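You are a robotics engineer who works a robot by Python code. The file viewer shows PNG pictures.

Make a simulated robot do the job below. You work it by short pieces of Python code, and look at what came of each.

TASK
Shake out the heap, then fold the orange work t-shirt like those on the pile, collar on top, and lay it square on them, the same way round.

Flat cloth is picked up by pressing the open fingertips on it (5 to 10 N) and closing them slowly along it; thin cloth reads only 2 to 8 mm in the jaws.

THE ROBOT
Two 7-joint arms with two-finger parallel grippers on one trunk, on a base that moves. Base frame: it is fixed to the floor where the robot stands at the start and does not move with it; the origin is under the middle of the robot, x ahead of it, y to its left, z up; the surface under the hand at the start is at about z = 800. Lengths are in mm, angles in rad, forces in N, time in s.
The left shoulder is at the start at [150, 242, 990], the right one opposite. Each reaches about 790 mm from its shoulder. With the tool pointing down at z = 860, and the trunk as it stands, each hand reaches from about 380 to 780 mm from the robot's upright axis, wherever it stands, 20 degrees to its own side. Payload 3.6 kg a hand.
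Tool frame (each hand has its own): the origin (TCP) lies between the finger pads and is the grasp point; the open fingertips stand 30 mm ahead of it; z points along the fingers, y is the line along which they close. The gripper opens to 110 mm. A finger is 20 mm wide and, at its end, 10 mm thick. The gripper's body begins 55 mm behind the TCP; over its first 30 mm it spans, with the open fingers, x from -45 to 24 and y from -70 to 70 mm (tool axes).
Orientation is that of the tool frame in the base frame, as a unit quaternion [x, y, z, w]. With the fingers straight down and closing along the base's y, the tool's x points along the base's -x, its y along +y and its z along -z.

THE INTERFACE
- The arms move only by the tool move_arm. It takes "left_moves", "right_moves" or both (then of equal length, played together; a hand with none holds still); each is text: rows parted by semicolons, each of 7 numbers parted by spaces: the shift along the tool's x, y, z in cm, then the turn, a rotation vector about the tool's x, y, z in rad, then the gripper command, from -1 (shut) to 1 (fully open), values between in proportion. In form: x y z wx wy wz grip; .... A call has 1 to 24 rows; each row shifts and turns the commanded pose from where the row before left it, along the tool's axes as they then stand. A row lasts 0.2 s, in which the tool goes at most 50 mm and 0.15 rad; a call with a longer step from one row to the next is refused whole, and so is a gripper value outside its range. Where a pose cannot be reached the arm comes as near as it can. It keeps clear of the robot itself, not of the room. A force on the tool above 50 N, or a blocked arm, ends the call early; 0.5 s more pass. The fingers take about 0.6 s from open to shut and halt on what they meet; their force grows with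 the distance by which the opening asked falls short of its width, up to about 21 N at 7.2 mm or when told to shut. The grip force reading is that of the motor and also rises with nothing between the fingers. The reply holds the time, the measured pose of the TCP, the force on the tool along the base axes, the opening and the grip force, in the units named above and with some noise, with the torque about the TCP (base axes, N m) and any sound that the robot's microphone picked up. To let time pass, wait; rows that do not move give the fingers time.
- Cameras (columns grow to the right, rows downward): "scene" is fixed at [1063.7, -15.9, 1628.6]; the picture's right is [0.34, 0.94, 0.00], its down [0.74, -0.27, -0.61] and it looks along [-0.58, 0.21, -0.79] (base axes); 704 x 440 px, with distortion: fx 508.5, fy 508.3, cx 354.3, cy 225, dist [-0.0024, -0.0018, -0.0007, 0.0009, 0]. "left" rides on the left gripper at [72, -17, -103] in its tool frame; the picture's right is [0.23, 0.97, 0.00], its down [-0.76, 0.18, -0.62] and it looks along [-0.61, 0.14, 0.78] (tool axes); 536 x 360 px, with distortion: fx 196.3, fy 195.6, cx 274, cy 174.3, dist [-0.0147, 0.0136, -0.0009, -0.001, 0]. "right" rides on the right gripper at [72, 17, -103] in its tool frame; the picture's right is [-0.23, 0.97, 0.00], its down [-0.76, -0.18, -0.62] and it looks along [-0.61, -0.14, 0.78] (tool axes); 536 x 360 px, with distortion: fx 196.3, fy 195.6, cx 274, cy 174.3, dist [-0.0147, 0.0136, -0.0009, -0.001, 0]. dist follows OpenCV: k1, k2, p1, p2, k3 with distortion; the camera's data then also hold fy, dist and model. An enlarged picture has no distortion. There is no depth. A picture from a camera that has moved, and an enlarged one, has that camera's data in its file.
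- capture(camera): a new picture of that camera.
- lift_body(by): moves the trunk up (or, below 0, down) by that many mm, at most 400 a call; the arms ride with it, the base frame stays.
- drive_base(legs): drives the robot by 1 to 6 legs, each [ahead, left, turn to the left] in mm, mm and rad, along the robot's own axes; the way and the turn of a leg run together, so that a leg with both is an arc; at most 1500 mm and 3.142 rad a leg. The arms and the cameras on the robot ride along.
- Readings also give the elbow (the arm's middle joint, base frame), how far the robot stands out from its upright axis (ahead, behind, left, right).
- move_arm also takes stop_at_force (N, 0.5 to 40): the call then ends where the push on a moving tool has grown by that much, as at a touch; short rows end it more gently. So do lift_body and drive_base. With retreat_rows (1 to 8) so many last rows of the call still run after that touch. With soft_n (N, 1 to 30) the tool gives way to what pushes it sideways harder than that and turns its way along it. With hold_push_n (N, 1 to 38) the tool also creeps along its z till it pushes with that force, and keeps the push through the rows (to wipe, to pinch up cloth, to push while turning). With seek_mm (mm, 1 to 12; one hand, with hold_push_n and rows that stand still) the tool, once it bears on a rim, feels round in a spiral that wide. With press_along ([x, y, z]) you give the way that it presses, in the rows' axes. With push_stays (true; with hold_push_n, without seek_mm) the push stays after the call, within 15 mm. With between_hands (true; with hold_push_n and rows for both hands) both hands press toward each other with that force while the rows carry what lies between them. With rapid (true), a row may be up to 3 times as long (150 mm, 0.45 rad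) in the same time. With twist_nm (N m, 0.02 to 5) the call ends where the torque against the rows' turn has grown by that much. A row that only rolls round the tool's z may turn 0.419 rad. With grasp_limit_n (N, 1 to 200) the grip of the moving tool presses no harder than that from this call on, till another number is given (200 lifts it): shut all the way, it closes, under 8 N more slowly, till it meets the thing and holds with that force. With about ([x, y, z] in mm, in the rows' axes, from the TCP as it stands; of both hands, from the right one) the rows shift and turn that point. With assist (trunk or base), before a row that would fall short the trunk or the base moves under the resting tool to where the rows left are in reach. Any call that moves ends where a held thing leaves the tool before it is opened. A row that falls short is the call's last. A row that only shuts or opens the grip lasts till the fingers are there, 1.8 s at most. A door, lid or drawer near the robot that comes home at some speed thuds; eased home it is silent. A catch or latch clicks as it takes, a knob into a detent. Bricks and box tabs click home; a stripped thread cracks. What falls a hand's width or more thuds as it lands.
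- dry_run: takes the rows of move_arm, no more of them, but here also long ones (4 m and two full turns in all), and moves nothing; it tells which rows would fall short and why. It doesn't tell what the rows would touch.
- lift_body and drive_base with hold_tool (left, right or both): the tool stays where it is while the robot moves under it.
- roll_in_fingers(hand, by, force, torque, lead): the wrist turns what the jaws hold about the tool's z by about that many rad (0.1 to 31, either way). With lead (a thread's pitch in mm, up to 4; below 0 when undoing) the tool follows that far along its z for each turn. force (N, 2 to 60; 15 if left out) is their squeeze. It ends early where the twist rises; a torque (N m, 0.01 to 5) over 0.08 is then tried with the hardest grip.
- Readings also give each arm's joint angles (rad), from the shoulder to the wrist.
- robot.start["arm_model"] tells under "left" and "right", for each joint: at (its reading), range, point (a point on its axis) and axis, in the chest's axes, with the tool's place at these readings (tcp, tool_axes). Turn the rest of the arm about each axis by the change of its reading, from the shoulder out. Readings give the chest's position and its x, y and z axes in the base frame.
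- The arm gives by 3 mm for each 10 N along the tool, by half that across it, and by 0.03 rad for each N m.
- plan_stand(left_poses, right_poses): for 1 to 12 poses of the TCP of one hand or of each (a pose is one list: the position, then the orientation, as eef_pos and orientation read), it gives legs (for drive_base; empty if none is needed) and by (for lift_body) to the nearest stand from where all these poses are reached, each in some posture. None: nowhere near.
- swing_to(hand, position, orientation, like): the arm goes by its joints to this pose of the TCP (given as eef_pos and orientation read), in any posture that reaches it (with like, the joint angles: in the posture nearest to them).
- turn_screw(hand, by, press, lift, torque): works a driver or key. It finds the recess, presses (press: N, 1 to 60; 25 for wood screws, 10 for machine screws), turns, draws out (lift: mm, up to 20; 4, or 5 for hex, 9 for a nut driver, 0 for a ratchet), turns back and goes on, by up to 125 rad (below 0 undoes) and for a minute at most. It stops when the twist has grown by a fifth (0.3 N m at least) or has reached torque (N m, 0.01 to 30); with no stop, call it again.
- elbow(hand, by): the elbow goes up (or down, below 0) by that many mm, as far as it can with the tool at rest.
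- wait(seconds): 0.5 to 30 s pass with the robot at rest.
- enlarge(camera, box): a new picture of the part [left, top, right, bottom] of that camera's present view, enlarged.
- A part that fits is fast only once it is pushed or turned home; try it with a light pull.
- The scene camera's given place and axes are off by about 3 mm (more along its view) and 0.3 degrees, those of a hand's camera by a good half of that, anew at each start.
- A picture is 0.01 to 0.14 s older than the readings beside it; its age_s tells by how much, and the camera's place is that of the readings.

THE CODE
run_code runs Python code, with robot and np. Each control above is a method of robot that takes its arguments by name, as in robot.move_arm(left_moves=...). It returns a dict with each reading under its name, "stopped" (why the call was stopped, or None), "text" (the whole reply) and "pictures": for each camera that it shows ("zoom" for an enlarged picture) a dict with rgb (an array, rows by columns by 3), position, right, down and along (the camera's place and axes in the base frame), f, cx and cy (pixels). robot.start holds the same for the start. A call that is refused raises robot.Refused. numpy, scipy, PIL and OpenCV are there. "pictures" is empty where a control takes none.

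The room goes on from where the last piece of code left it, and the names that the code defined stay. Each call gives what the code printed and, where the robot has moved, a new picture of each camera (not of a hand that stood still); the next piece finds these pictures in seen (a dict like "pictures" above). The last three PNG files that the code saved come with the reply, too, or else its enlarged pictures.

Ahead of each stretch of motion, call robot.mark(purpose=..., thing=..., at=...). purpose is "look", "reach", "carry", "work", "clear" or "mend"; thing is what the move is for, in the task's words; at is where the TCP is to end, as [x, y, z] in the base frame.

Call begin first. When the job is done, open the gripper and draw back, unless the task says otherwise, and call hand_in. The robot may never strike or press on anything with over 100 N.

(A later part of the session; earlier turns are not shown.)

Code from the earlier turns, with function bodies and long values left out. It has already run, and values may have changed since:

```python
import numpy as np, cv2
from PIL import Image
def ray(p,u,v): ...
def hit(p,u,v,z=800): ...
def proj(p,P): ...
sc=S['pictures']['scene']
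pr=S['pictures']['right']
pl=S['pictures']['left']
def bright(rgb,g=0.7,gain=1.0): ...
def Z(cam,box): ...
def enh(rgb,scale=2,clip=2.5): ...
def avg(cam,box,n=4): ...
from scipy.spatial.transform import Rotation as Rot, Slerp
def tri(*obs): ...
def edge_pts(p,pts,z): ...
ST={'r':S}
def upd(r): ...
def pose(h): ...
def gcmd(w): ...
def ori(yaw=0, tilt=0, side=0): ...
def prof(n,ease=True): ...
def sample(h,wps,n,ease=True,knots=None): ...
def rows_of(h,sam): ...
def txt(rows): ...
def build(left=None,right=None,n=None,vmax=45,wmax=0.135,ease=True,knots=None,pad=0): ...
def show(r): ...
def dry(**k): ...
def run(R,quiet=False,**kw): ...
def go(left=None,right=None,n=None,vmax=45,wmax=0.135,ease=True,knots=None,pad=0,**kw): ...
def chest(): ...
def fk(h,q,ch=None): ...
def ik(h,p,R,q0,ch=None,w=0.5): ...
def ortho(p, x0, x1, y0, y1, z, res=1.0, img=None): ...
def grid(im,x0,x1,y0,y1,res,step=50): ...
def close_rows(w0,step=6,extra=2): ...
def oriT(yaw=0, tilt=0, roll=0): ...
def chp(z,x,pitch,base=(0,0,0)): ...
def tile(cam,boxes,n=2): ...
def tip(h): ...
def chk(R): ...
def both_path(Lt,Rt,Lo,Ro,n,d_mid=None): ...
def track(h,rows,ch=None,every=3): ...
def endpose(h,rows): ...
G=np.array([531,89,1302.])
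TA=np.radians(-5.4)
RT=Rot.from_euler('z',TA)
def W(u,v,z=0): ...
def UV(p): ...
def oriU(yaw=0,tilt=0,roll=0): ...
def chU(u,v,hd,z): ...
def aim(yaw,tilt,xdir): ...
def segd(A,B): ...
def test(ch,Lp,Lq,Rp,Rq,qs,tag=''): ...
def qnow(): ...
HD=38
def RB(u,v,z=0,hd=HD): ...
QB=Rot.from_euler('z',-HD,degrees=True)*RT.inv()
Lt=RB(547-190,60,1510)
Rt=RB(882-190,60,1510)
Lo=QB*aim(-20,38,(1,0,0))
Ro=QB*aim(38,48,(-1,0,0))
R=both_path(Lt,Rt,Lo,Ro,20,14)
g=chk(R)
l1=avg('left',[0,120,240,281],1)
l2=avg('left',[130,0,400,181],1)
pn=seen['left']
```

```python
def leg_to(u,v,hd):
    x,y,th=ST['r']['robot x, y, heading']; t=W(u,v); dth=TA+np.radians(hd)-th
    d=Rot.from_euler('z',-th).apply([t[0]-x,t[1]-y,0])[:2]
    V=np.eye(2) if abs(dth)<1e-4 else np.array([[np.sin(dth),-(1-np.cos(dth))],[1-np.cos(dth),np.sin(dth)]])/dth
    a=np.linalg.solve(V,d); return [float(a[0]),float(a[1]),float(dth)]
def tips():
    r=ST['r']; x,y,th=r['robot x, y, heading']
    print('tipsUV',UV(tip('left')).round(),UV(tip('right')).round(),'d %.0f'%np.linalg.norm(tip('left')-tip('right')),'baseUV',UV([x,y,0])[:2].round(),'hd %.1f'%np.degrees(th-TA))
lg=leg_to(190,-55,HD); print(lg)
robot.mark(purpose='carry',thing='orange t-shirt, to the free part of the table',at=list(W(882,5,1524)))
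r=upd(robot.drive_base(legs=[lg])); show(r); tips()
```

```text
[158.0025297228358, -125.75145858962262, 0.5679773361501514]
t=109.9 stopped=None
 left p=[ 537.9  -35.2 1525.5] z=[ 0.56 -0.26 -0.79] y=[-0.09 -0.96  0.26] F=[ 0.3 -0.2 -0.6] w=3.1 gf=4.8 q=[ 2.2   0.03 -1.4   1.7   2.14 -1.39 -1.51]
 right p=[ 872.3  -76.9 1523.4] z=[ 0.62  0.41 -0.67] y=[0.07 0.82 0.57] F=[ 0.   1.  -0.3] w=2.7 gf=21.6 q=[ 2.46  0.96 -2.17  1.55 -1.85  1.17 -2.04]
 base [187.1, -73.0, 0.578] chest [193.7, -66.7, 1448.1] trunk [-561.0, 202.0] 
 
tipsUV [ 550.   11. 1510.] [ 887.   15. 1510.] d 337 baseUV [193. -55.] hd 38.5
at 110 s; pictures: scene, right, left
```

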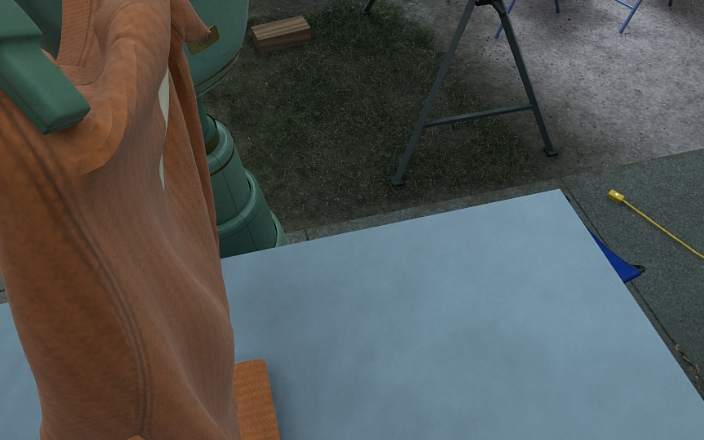

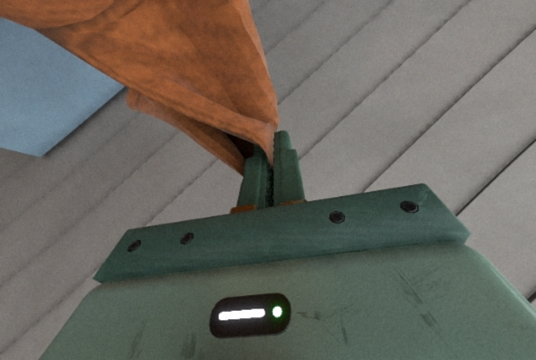

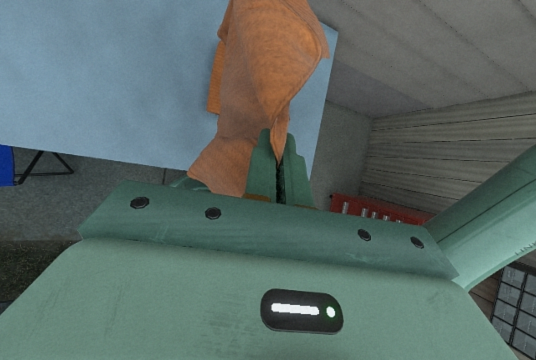

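```python
def hitplane(p,u,v,P0,n):
    r=ray(p,u,v); o=np.array(p['position']); return o+r*((np.array(P0)-o)@n)/(r@n)
n=RB(0,1); P0=RB(547-190,60,1510)
for px in ((131,180),(125,210),(100,245),(50,300),(5,348),(75,0),(105,100)):
    X=hitplane(sc,*px,P0,n); print(px,Rot.from_euler('z',HD,degrees=True).apply(X).round()+[190,0,0])
l1=avg('left',[130,0,400,201],1); s1=Z('scene',[0,0,704,440])
Image.fromarray(enh(l1['rgb'],2)).save('a.png')
```

```text
(131, 180) [565.  60. 951.]
(125, 210) [607.  60. 914.]
(100, 245) [686.  60. 909.]
(50, 300) [809.  60. 922.]
(5, 348) [900.  60. 934.]
(75, 0) [ 512.   60. 1263.]
(105, 100) [ 540.   60. 1112.]
at 114 s; pictures: a.png
```

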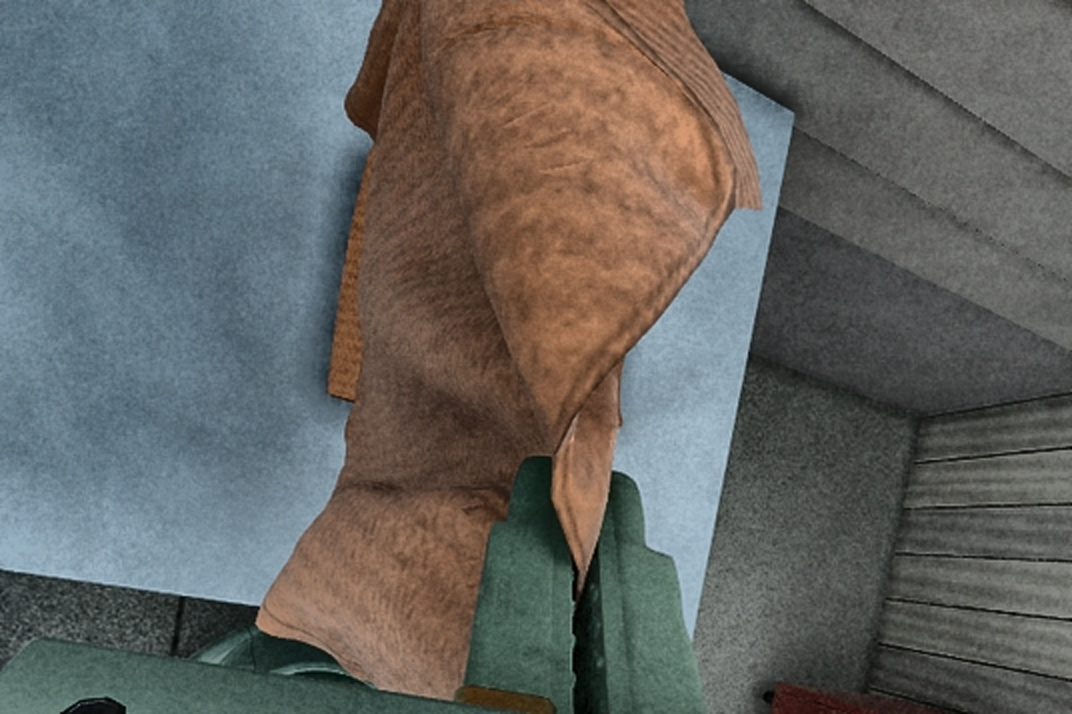

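```python
def tipgo(Lt,Rt,Lo=None,Ro=None):
    # tip places in table coordinates -> TCP waypoints
    Lo=Lo if Lo is not None else pose('left')[1]; Ro=Ro if Ro is not None else pose('right')[1]
    return (W(*Lt)-Lo.apply([0,0,20]),Lo),(W(*Rt)-Ro.apply([0,0,20]),Ro)
A=[];B=[]
for dv_,dz in ((25,-60),(25,-60),(-5,25),(-5,25),(25,-60),(25,-60),(0,0),(0,0)):
    l,r_=tipgo((547,5+dv_,1510+dz),(888,5+dv_,1510+dz)); A.append((*l,-1)); B.append((*r_,-1))
R={'left':rows_of('left',A),'right':rows_of('right',B)}
if chk(R):
    robot.mark(purpose='work',thing='shake out the orange t-shirt',at=list(B[-1][0]))
    r=run(R,rapid=True)
    robot.mark(purpose='work',thing='lay the orange t-shirt flat, front down',at=list(W(875,255,1205)))
    r=upd(robot.lift_body(by=-70)); show(r); tips()
```

```text
rows 8 {'left': (np.float64(9.0), np.float64(0.0)), 'right': (np.float64(9.0), np.float64(0.0))}
every row is in reach
t=117.2 stopped=None
 left p=[ 533.7  -41.2 1525.5] z=[ 0.56 -0.26 -0.79] y=[-0.09 -0.96  0.26] F=[ 0.   0.1 -0.5] w=3.1 gf=5.4 q=[ 2.21  0.02 -1.39  1.7   2.14 -1.39 -1.49]
 right p=[ 871.9  -86.7 1524. ] z=[ 0.62  0.41 -0.67] y=[0.07 0.82 0.57] F=[-0.2  0.8 -0.3] w=2.7 gf=20.8 q=[ 2.45  1.   -2.14  1.56 -1.87  1.2  -2.06]
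 base [187.1, -73.0, 0.578] chest [192.7, -67.4, 1447.6] trunk [-561.0, 202.0] 
 left joints allow a turn about the tool's z of: [1.745, -5.236] | right joints allow a turn about the tool's z of: [5.236, -0.873]
t=118.8 stopped=None
 left p=[ 533.   -41.2 1455.6] z=[ 0.55 -0.26 -0.79] y=[-0.09 -0.96  0.25] F=[-0.3 -0.1 -0.5] w=3.1 gf=4.8 q=[ 2.1  -0.02 -1.25  1.71  2.09 -1.59 -1.38]
 right p=[ 871.6  -87.1 1453.7] z=[ 0.62  0.41 -0.67] y=[0.07 0.82 0.57] F=[-0.5  0.8  0. ] w=2.7 gf=21.6 q=[ 2.14  1.08 -1.65  1.59 -2.15  1.46 -2.15]
 base [187.1, -73.0, 0.578] chest [198.0, -63.7, 1377.7] trunk [-491.0, 272.0] 
 
tipsUV [ 546.    5. 1440.] [ 888.    5. 1440.] d 342 baseUV [193. -55.] hd 38.5
at 119 s; pictures: scene, right, left
```

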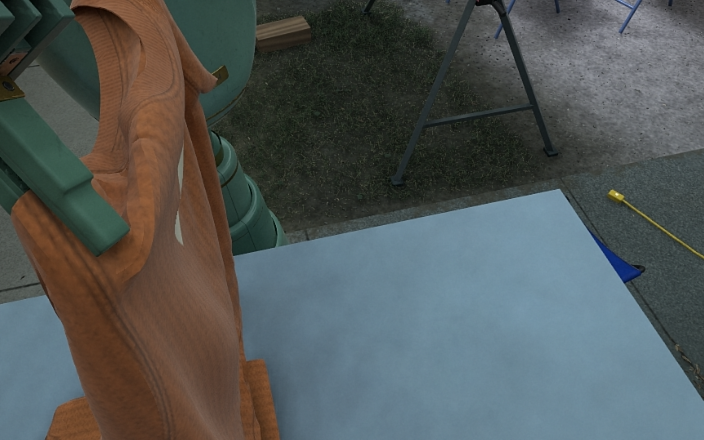

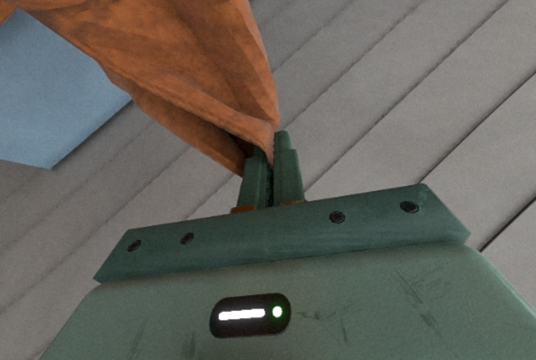

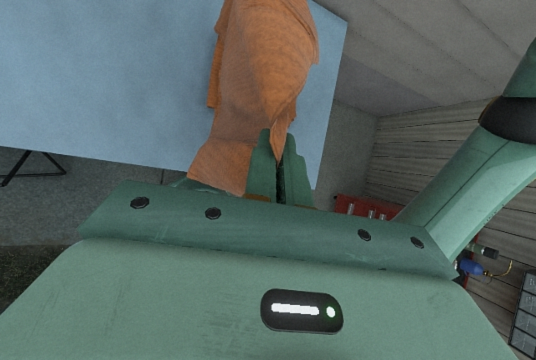

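```python
l,r_=tipgo((547,262,1195),(888,262,1195),aim(-12,32,(1,0,0)),aim(40,50,(-1,0,0)))
R=build(left=[l],right=[r_],vmax=28)
if chk(R):
    robot.mark(purpose='work',thing='lay the orange t-shirt flat, front down',at=list(r_[0]))
    r=run(R); tips()
```

```text
rows 16 {'left': (np.float64(2.7), np.float64(0.011)), 'right': (np.float64(2.7), np.float64(0.004))}
every row is in reach
t=124.9 stopped=None
 left p=[ 559.2  212.4 1211.4] z=[ 0.51 -0.16 -0.85] y=[-0.1  -0.99  0.13] F=[ 0.2 -0.2  0. ] w=3.1 gf=4.8 q=[ 1.46  0.57 -1.42  1.93  1.62 -1.4  -2.  ]
 right p=[ 896.2  168.9 1206.8] z=[ 0.63  0.43 -0.65] y=[0.08 0.79 0.6 ] F=[-0.2  0.9  0.1] w=2.7 gf=21.0 q=[ 1.56  0.4  -1.66  1.03 -2.45  0.94 -1.57]
 base [187.1, -73.0, 0.578] chest [198.4, -63.0, 1377.7] trunk [-491.0, 272.0] 
 left joints allow a turn about the tool's z of: [0.873, -4.887] | right joints allow a turn about the tool's z of: [4.887, -1.745]
tipsUV [ 547.  262. 1194.] [ 888.  262. 1194.] d 341 baseUV [193. -55.] hd 38.5
at 125 s; pictures: scene, right, left
```

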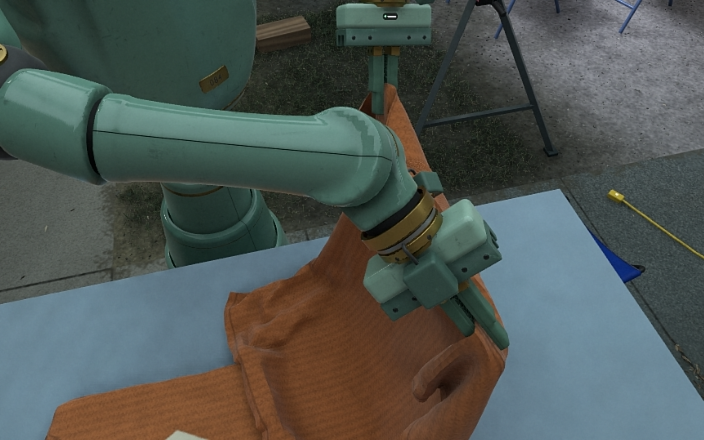

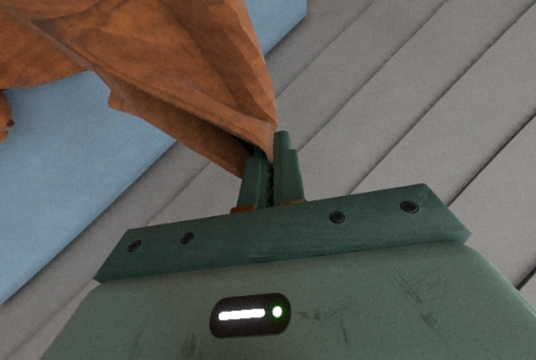

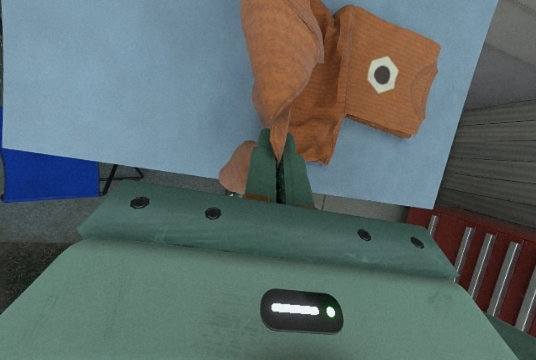

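```python
def orthoU(p,u0,u1,v0,v1,z,res=1.0):
    q=dict(p)
    for k in ('position','right','down','along'): q[k]=UV(p[k])
    return ortho(q,u0,u1,v0,v1,z,res)
def OU(p,B,z=803,res=0.7,e=True):
    im=orthoU(p,*B,z,res)
    return grid(enh(im,1,2) if e else im,*B,res)
def hu(p,u,v,z=803): return UV(hit(p,u,v,z)).round()
s1=avg('scene',[200,220,552,440],2); Image.fromarray(enh(s1['rgb'],2)).save('a.png')
l1=avg('left',[210,0,470,175],2); Image.fromarray(OU(l1,(420,1050,-150,350),803,0.6)).save('b.png')
print(hu(sc,230,293),hu(sc,237,362,830),hu(sc,262,437,830))
```

```text
[536. -20. 803.] [687. -19. 830.] [815.   4. 830.]
at 126 s; pictures: a.png, b.png
```

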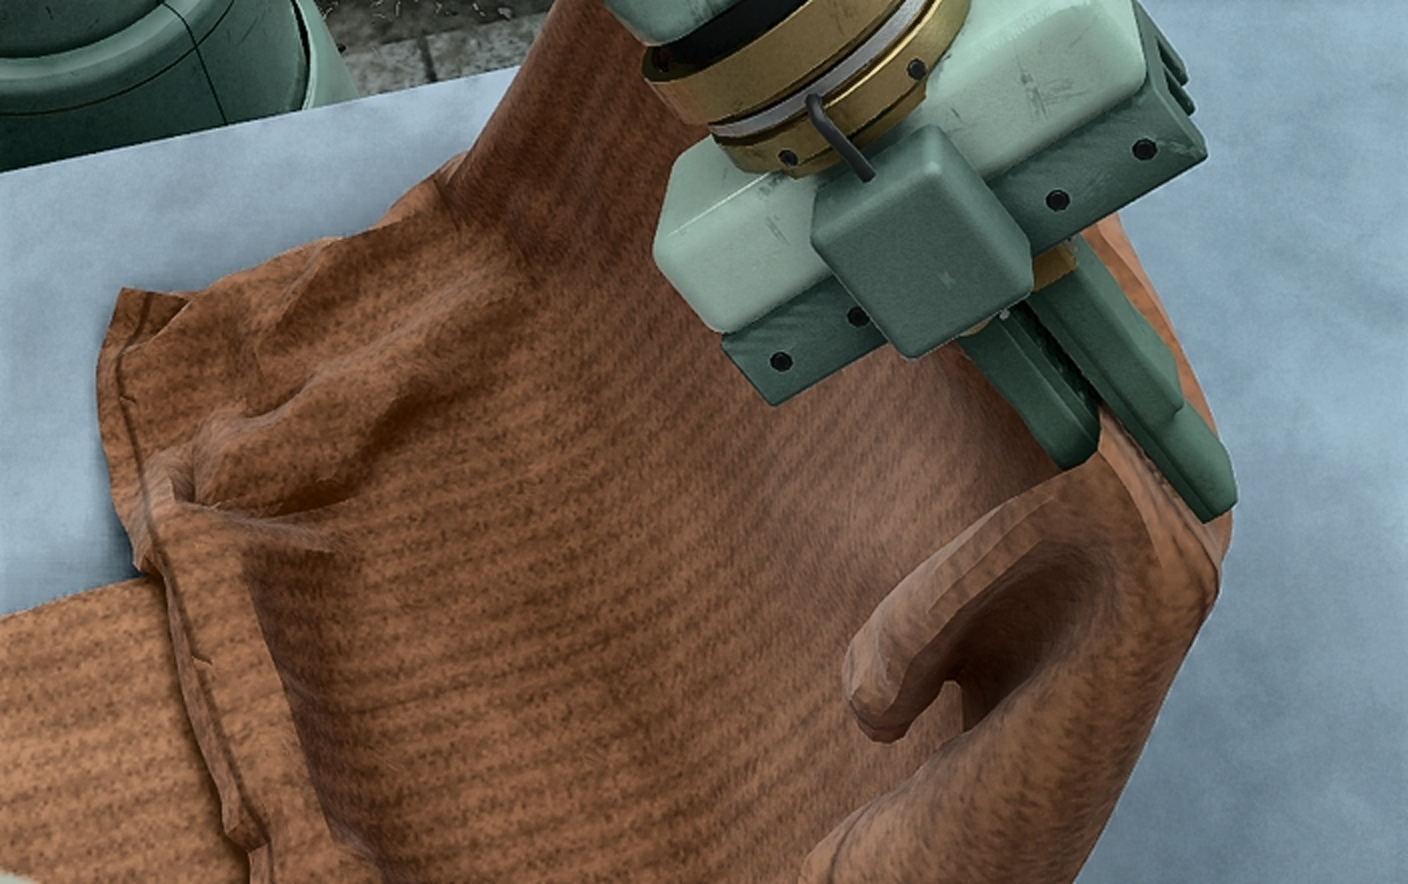

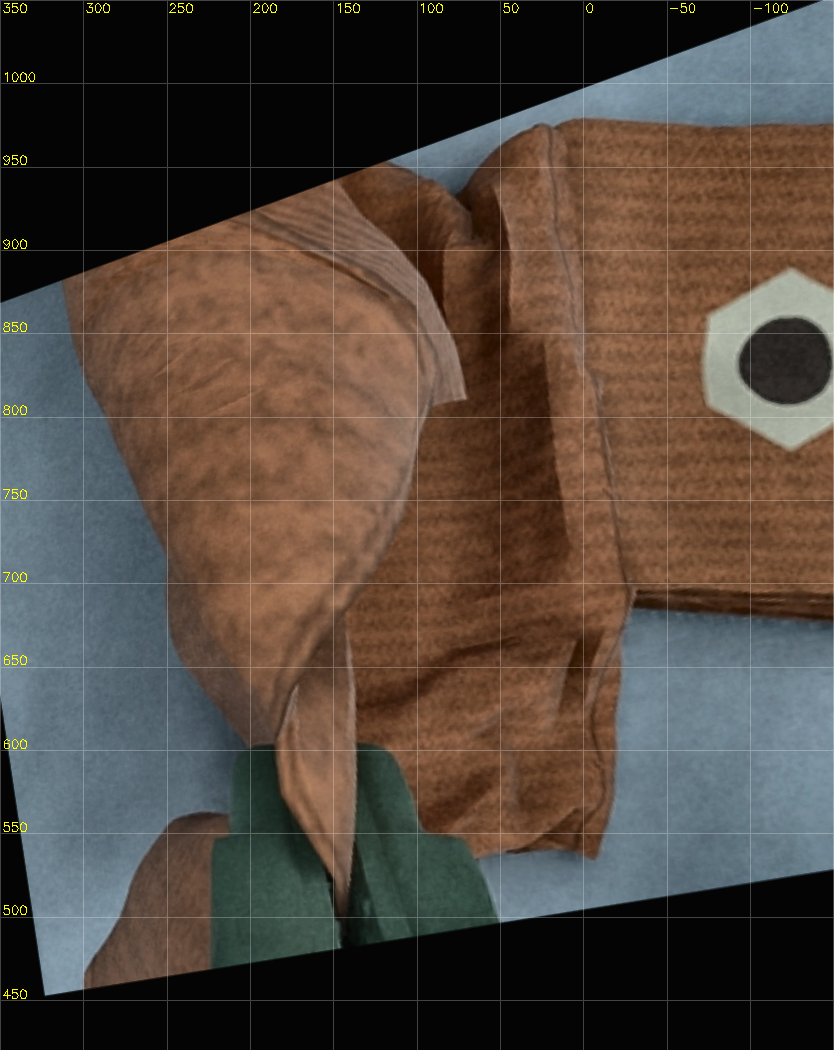

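```python
lg=leg_to(193,105,38.5); print(lg)
robot.mark(purpose='work',thing='lay the orange t-shirt flat, front down',at=list(W(875,415,1207)))
r=upd(robot.drive_base(legs=[lg])); show(r); tips()
```

```text
[99.55423570540945, 125.34294174572902, -0.00029601758987685134]
t=127.6 stopped=None
 left p=[ 573.4  368.3 1211.7] z=[ 0.51 -0.16 -0.85] y=[-0.1  -0.99  0.13] F=[ 0.  -0.5 -0.5] w=3.1 gf=5.2 q=[ 1.46  0.56 -1.42  1.93  1.62 -1.4  -2.  ]
 right p=[ 910.6  324.9 1208.3] z=[ 0.63  0.43 -0.64] y=[0.08 0.79 0.61] F=[-0.4  1.1 -0.1] w=2.7 gf=21.2 q=[ 1.56  0.4  -1.66  1.03 -2.45  0.94 -1.57]
 base [199.0, 86.2, 0.573] chest [212.2, 93.4, 1377.7] trunk [-491.0, 272.0] 
 
tipsUV [ 547.  418. 1195.] [ 888.  419. 1195.] d 341 baseUV [190. 105.] hd 38.2
at 128 s; pictures: scene, right, left
```

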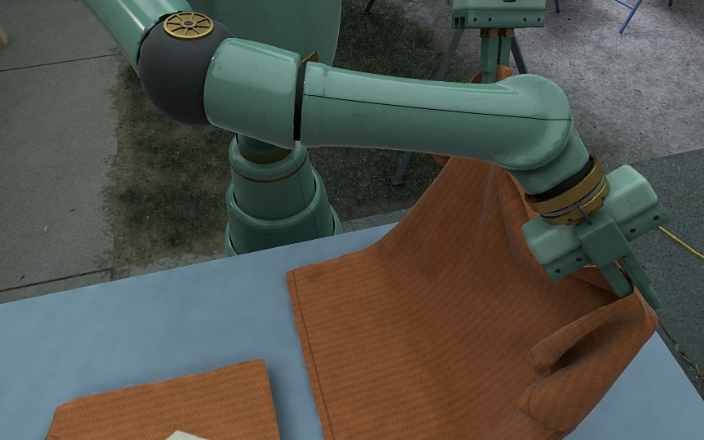

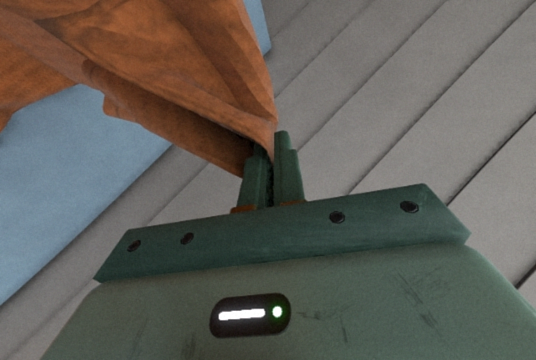

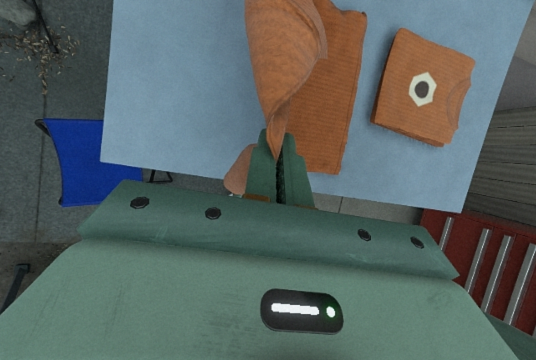

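```python
s1=avg('scene',[260,130,704,408],2); Image.fromarray(enh(s1['rgb'],2)).save('a.png')
l1=avg('left',[210,0,500,195],2); Image.fromarray(OU(l1,(420,1050,-150,400),803,0.6)).save('b.png')
print(hu(sc,287,272),hu(sc,305,360),hu(sc,324,439))
```

```text
[517.  91. 803.] [700.  90. 803.] [834.  94. 803.]
at 131 s; pictures: a.png, b.png
```

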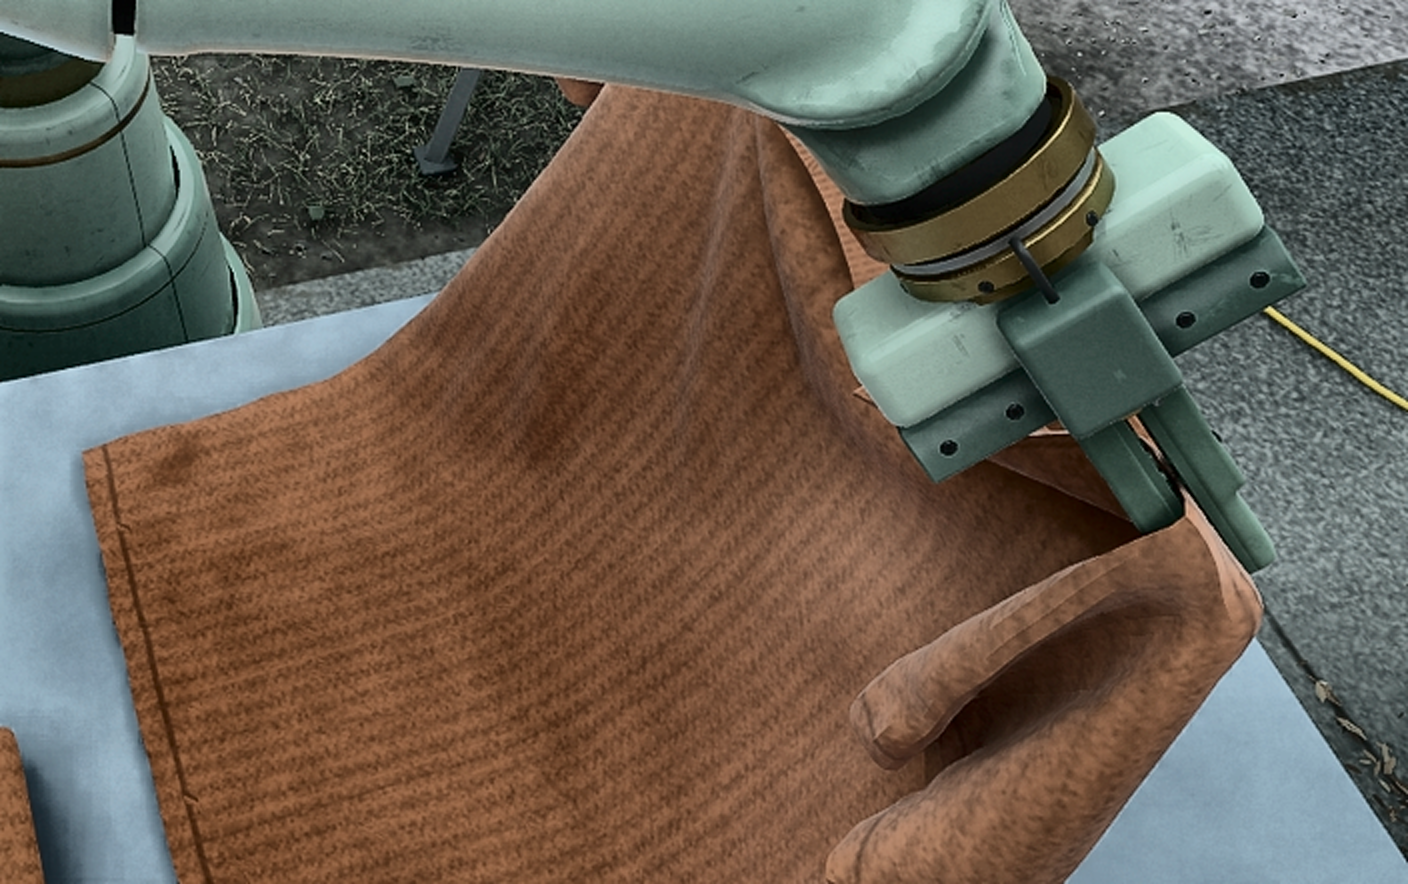

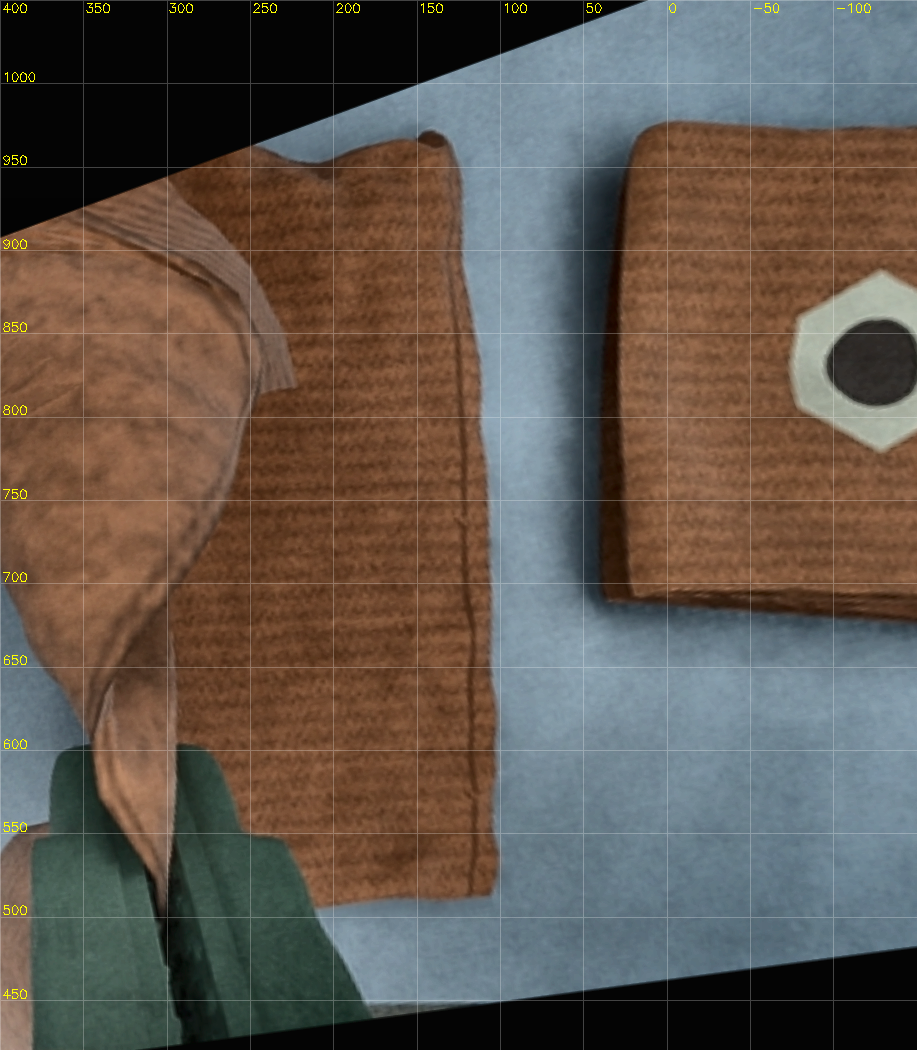

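```python
qs=qnow()
test(chU(190,105,38,1190),*pose('left'),*pose('right'),qs,'low')
for f in (0.5,1): test(chU(190+12*f,105+250*f,38+2*f,1190),*pose('left'),*pose('right'),qs,f)
l,r_=tipgo((547,688,815),(888,688,815),aim(-5,25,(1,0,0)),aim(45,38,(-1,0,0)))
test(chU(202,355,40,1190),*l,*r_,qs,'end'); print(W(202,355))
robot.mark(purpose='work',thing='lay the orange t-shirt flat, front down',at=list(pose('right')[0]))
r=upd(robot.lift_body(by=-190,hold_tool='both')); show(r); tips()
```

```text
low L [ 2.   0.5 -1.3  1.9  2.2 -1.7 -1.8] e0 R [ 2.   0.5 -1.6  1.2 -2.3  1.3 -1.8] e0 gap 278 elbz 1274.0 1271.0
0.5 L [ 2.1  0.3 -1.3  2.   2.1 -1.6 -1.5] e0 R [ 2.1  0.9 -1.6  1.7 -2.3  1.4 -1.8] e0 gap 278 elbz 1319.0 1262.0
1 L [ 2.3 -0.1 -1.3  1.8  2.1 -1.6 -1.3] e0 R [ 2.1  1.3 -1.6  1.9 -2.3  1.4 -2. ] e0 gap 237 elbz 1359.0 1232.0
end L [ 1.5  0.5 -1.9  1.8  1.2 -1.  -1.9] e0 R [ 1.4  0.3 -1.6  0.8 -2.4  0.8 -1.7] e0 gap 308 elbz 1115.0 1079.0
[234.512 334.415   0.   ]
t=134.7 stopped=None
 left p=[ 573.5  369.4 1211.5] z=[ 0.51 -0.16 -0.84] y=[-0.09 -0.99  0.13] F=[ 0.   0.  -0.1] w=3.1 gf=4.6 q=[ 2.    0.54 -1.28  1.9   2.17 -1.69 -1.83]
 right p=[ 910.7  326.2 1209.2] z=[ 0.63  0.43 -0.65] y=[0.07 0.79 0.6 ] F=[-0.3  1.  -0.1] w=2.7 gf=21.0 q=[ 2.03  0.48 -1.63  1.2  -2.3   1.3  -1.79]
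 base [199.0, 86.3, 0.573] chest [247.6, 117.7, 1187.9] trunk [-301.0, 462.0] 
 
tipsUV [ 547.  420. 1195.] [ 888.  420. 1196.] d 341 baseUV [190. 105.] hd 38.2
at 135 s; pictures: scene
```

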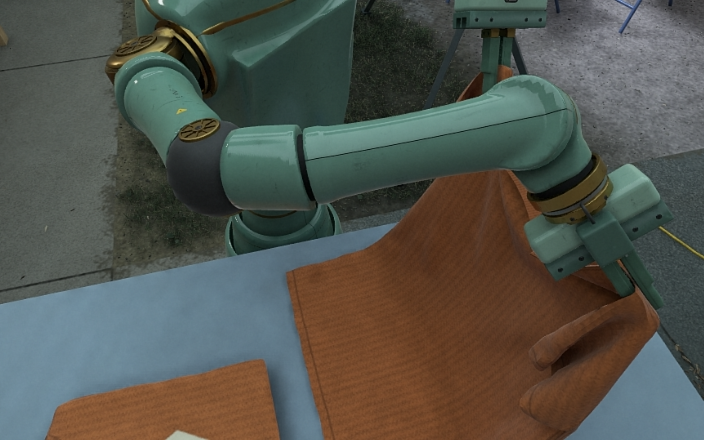

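```python
lg=leg_to(202,355,40); print(lg)
r=upd(robot.drive_base(legs=[lg],hold_tool='both')); show(r); tips()
```

```text
[167.2656500599458, 186.67929597969174, 0.03088392119003802]
t=141.4 stopped=None
 left p=[ 570.4  372.  1211.4] z=[ 0.51 -0.17 -0.85] y=[-0.1  -0.99  0.13] F=[ 0.2 -0.2 -0.4] w=3.1 gf=4.9 q=[ 2.28 -0.08 -1.34  1.85  2.11 -1.57 -1.28]
 right p=[ 906.7  327.6 1208. ] z=[ 0.63  0.43 -0.65] y=[0.08 0.79 0.6 ] F=[-0.2  0.8  0. ] w=2.7 gf=21.7 q=[ 2.18  1.31 -1.61  1.93 -2.25  1.42 -1.96]
 base [234.8, 338.2, 0.609] chest [277.7, 369.1, 1187.4] trunk [-301.0, 462.0] 
 
tipsUV [ 543.  422. 1194.] [ 884.  421. 1195.] d 340 baseUV [202. 359.] hd 40.3
at 142 s; pictures: scene, right, left
```

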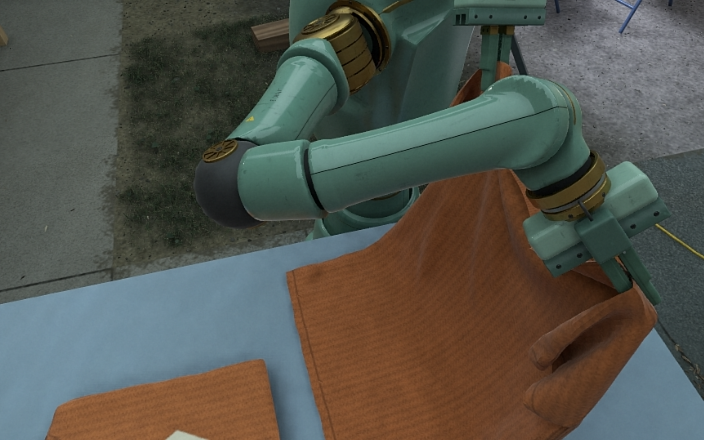

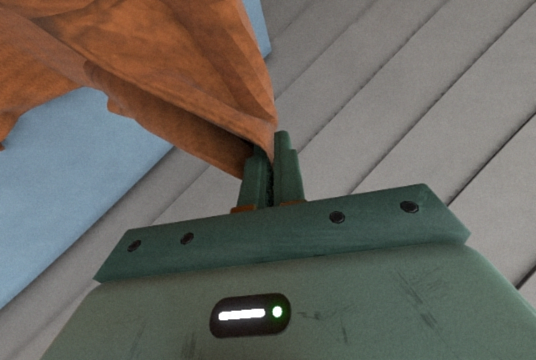

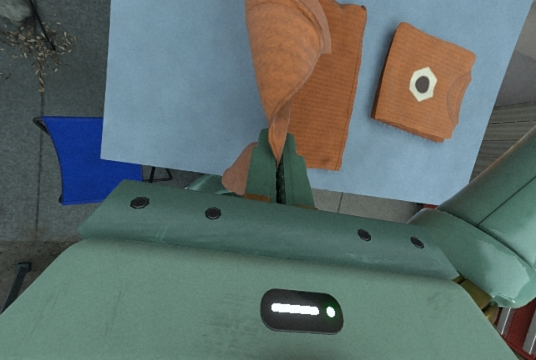

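```python
Lo=aim(-40,28,(1,0,0)); Ro=aim(42,42,(-1,0,0))
w1=tipgo((544,455,1100),(885,455,1100),aim(-20,30,(1,0,0)),aim(38,46,(-1,0,0)))
w2=tipgo((543,596,925),(885,596,925),Lo,Ro)
R=build(left=[w1[0],w2[0]],right=[w1[1],w2[1]],vmax=26)
if chk(R):
    robot.mark(purpose='work',thing='lay the orange t-shirt flat, front down',at=list(w2[1][0]))
    r=run(R); tips()
```

```text
rows 17 {'left': (np.float64(2.4), np.float64(0.019)), 'right': (np.float64(2.4), np.float64(0.02))}
every row is in reach
t=146.9 stopped=None
 left p=[589.5 549.2 942.6] z=[ 0.33 -0.33 -0.89] y=[-0.08 -0.94  0.32] F=[ 0.2 -0.1  0.4] w=3.1 gf=4.9 q=[ 1.56  0.42 -1.63  1.98  1.63 -1.22 -1.85]
 right p=[925.3 502.1 940.7] z=[ 0.54  0.4  -0.74] y=[0.08 0.85 0.51] F=[-0.3  0.6  0.4] w=2.7 gf=21.6 q=[ 1.64  0.78 -1.77  1.54 -2.54  0.99 -1.45]
 base [234.8, 338.2, 0.609] chest [278.4, 370.1, 1184.0] trunk [-301.0, 462.0] 
 left joints allow a turn about the tool's z of: [1.047, -4.887] | right joints allow a turn about the tool's z of: [4.887, -2.094]
tipsUV [542. 596. 925.] [884. 596. 926.] d 342 baseUV [202. 359.] hd 40.3
at 147 s; pictures: scene, right, left
```

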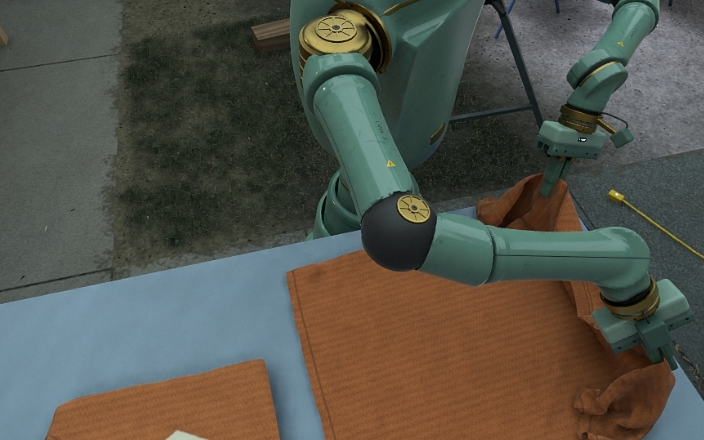

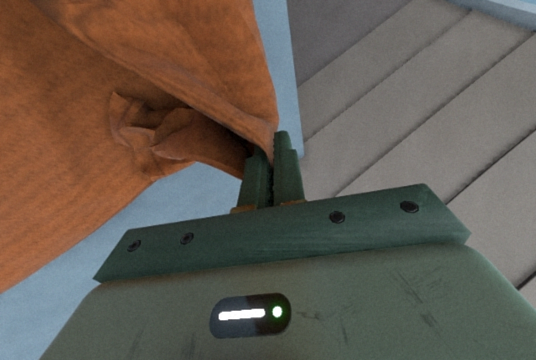

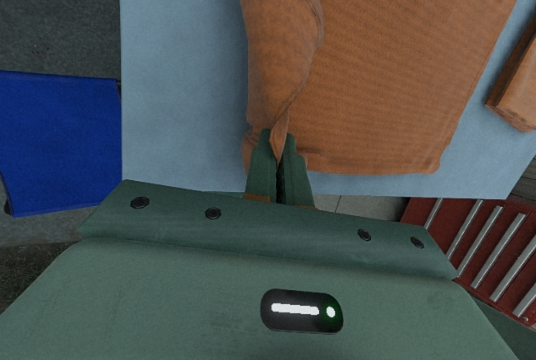

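```python
Lo=aim(-50,28,(1,0,0)); Ro=aim(42,38,(-1,0,0))
w1=tipgo((542,648,865),(885,648,865),Lo,Ro)
w2=tipgo((541,682,824),(886,682,826),Lo,Ro)
R=build(left=[w1[0],w2[0]],right=[w1[1],w2[1]],vmax=20)
if chk(R):
    robot.mark(purpose='work',thing='lay the orange t-shirt flat, front down',at=list(w2[1][0]))
    r=run(R); tips()
s1=avg('scene',[420,150,704,328],1); s2=avg('scene',[420,262,704,440],1); Image.fromarray(np.vstack([enh(s1['rgb'],1.6),enh(s2['rgb'],1.6)])).save('a.png')
```

```text
rows 10 {'left': (np.float64(1.9), np.float64(0.021)), 'right': (np.float64(1.9), np.float64(0.018))}
every row is in reach
t=149.8 stopped=None
 left p=[598.3 635.8 841.8] z=[ 0.27 -0.39 -0.88] y=[-0.1  -0.92  0.38] F=[ 0.1 -0.5  0.5] w=3.1 gf=5.2 q=[ 1.34  0.53 -1.61  1.67  1.74 -1.09 -2.41]
 right p=[936.4 588.8 842.1] z=[ 0.49  0.37 -0.79] y=[0.08 0.88 0.46] F=[-0.2  0.5  0.4] w=2.7 gf=20.6 q=[ 1.45  0.37 -1.74  0.93 -2.36  0.81 -1.62]
 base [234.8, 338.2, 0.609] chest [278.4, 370.4, 1184.0] trunk [-301.0, 462.0] 
 left joints allow a turn about the tool's z of: [0.524, -6.283] | right joints allow a turn about the tool's z of: [5.061, -1.571]
tipsUV [542. 682. 824.] [886. 683. 826.] d 344 baseUV [202. 359.] hd 40.3
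at 150 s; pictures: scene, right, left, a.png
```

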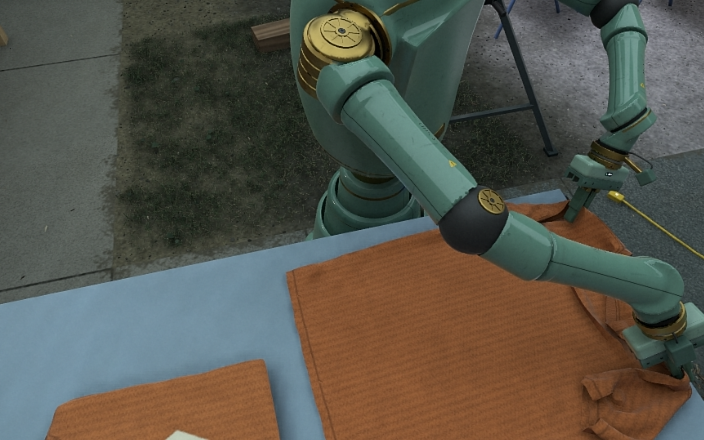

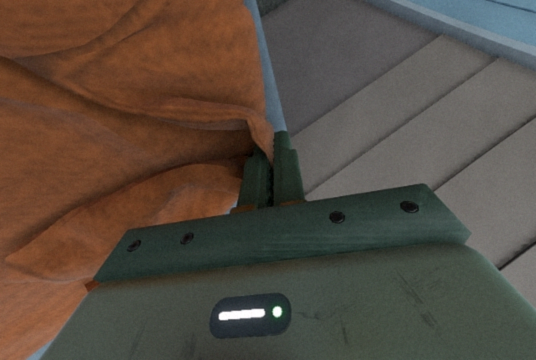

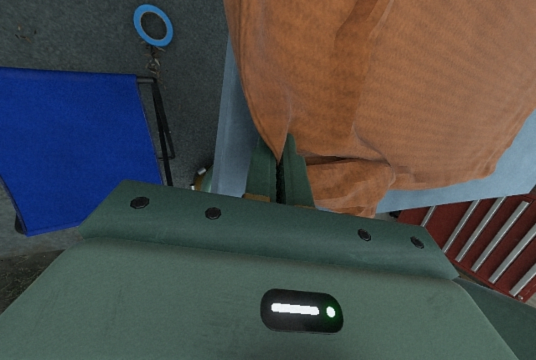

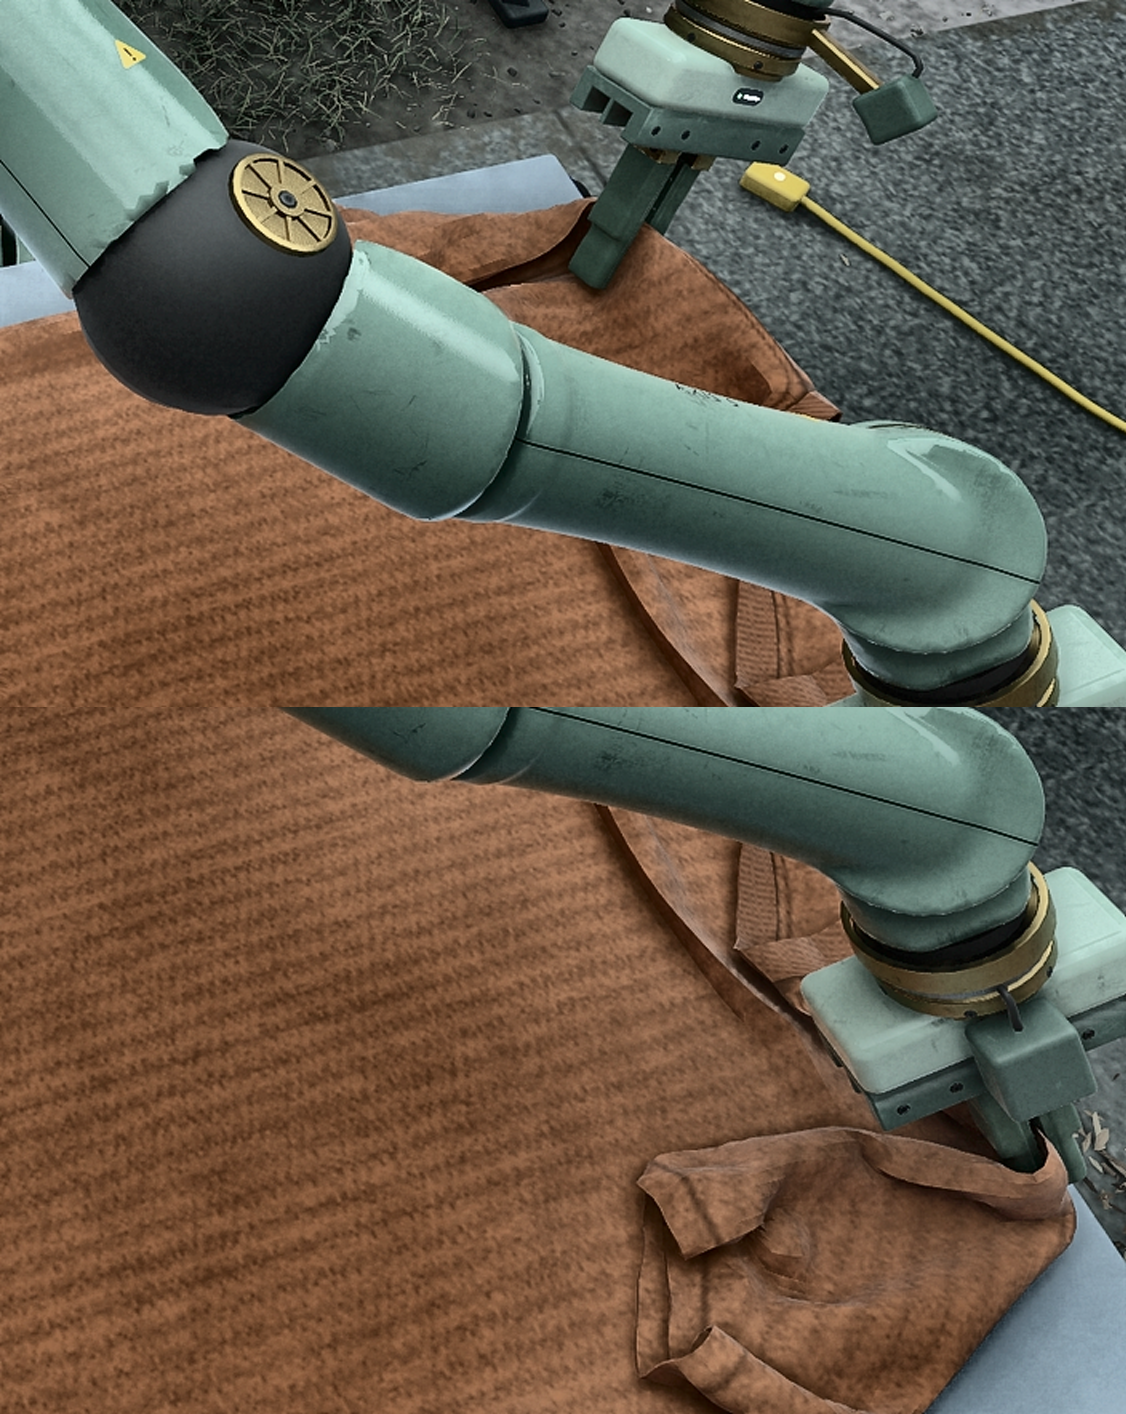

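```python
def rb(x,y,z):   # robot frame -> base frame, at the present stand
    bx,by,th=ST['r']['robot x, y, heading']; return np.array([bx,by-2.6,0])+Rot.from_euler('z',th).apply([x,y,z])
def ro(Q): return Rot.from_euler('z',ST['r']['robot x, y, heading'][2])*Q
pl_,Ql=pose('left'); pr_,Qr=pose('right')
Lw=[(pl_+W(0,10,14),Ql,gcmd(30)),(pl_+W(0,35,80),Ql,gcmd(40)),(rb(455,250,1080),ro(oriT(0,12,180)),gcmd(45))]
Rw=[(pr_+W(0,8,14),Qr,gcmd(30)),(pr_+W(-10,22,80),Qr,gcmd(40)),(rb(610,-215,1080),ro(oriT(0,25,-90)),gcmd(45))]
R=build(left=Lw,right=Rw,vmax=35,knots=[18,90,380])
o={h:np.vstack([np.r_[np.zeros(6),gcmd(26)],v]) for h,v in R.items()}
if chk(o):
    robot.mark(purpose='clear',thing='orange t-shirt, laid flat',at=list(Lw[-1][0]))
    r=run(o)
```

```text
rows 15 {'left': (np.float64(3.3), np.float64(0.095)), 'right': (np.float64(3.2), np.float64(0.093))}
every row is in reach
t=153.9 stopped=None
 left p=[ 465.1  800.5 1080. ] z=[ 0.17  0.12 -0.98] y=[ 0.57 -0.82  0.  ] F=[ 0.2 -0.2  0.5] w=45.1 gf=0.2 q=[ 2.11  0.99 -1.77  2.1   2.19 -1.78 -1.5 ]
 right p=[ 857.4  508.5 1078.5] z=[ 0.35  0.24 -0.91] y=[0.75 0.52 0.42] F=[0.1 0.5 0.1] w=46.1 gf=0.1 q=[ 1.93  0.7  -1.68  1.59 -2.22  1.58 -1.12]
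 base [234.8, 338.2, 0.609] chest [276.5, 369.5, 1189.6] trunk [-301.0, 462.0] 
 left joints allow a turn about the tool's z of: [2.094, -4.712] | right joints allow a turn about the tool's z of: [4.538, -1.92]
at 154 s; pictures: scene, right, left
```

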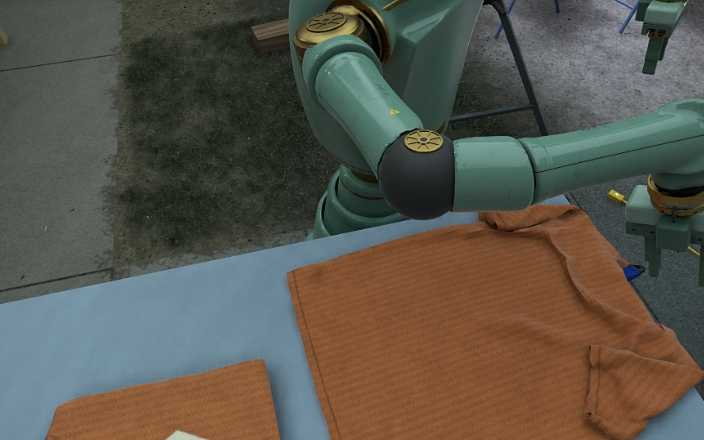

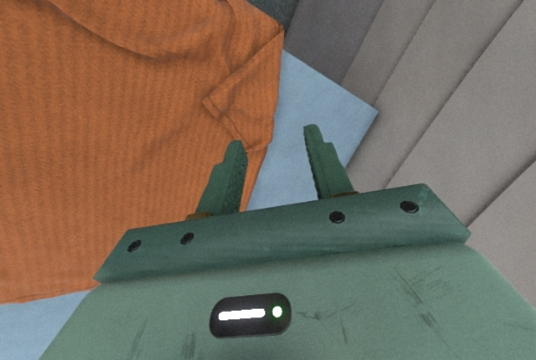

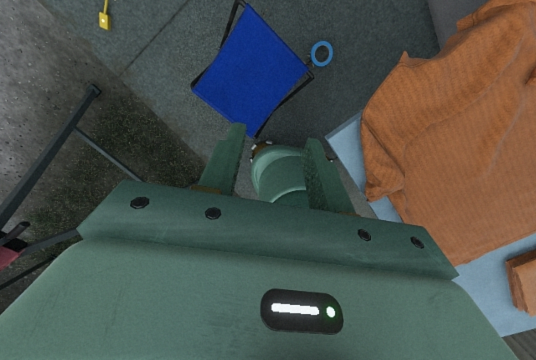

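```python
s1=avg('scene',[270,169,704,440],3); BB=(420,1060,40,840)
Image.fromarray(OU(s1,BB,803,0.6)).save('a.png')
l1=avg('left',[320,0,536,145],2); l2=avg('left',[320,120,536,265],2); r1=avg('right',[0,0,330,221],2)
Image.fromarray(OU(r1,BB,803,0.6)).save('b.png')
Image.fromarray(np.vstack([enh(l1['rgb'],2),enh(l2['rgb'],2)])).save('c.png')
```

```text
at 154 s; pictures: a.png, b.png, c.png
```

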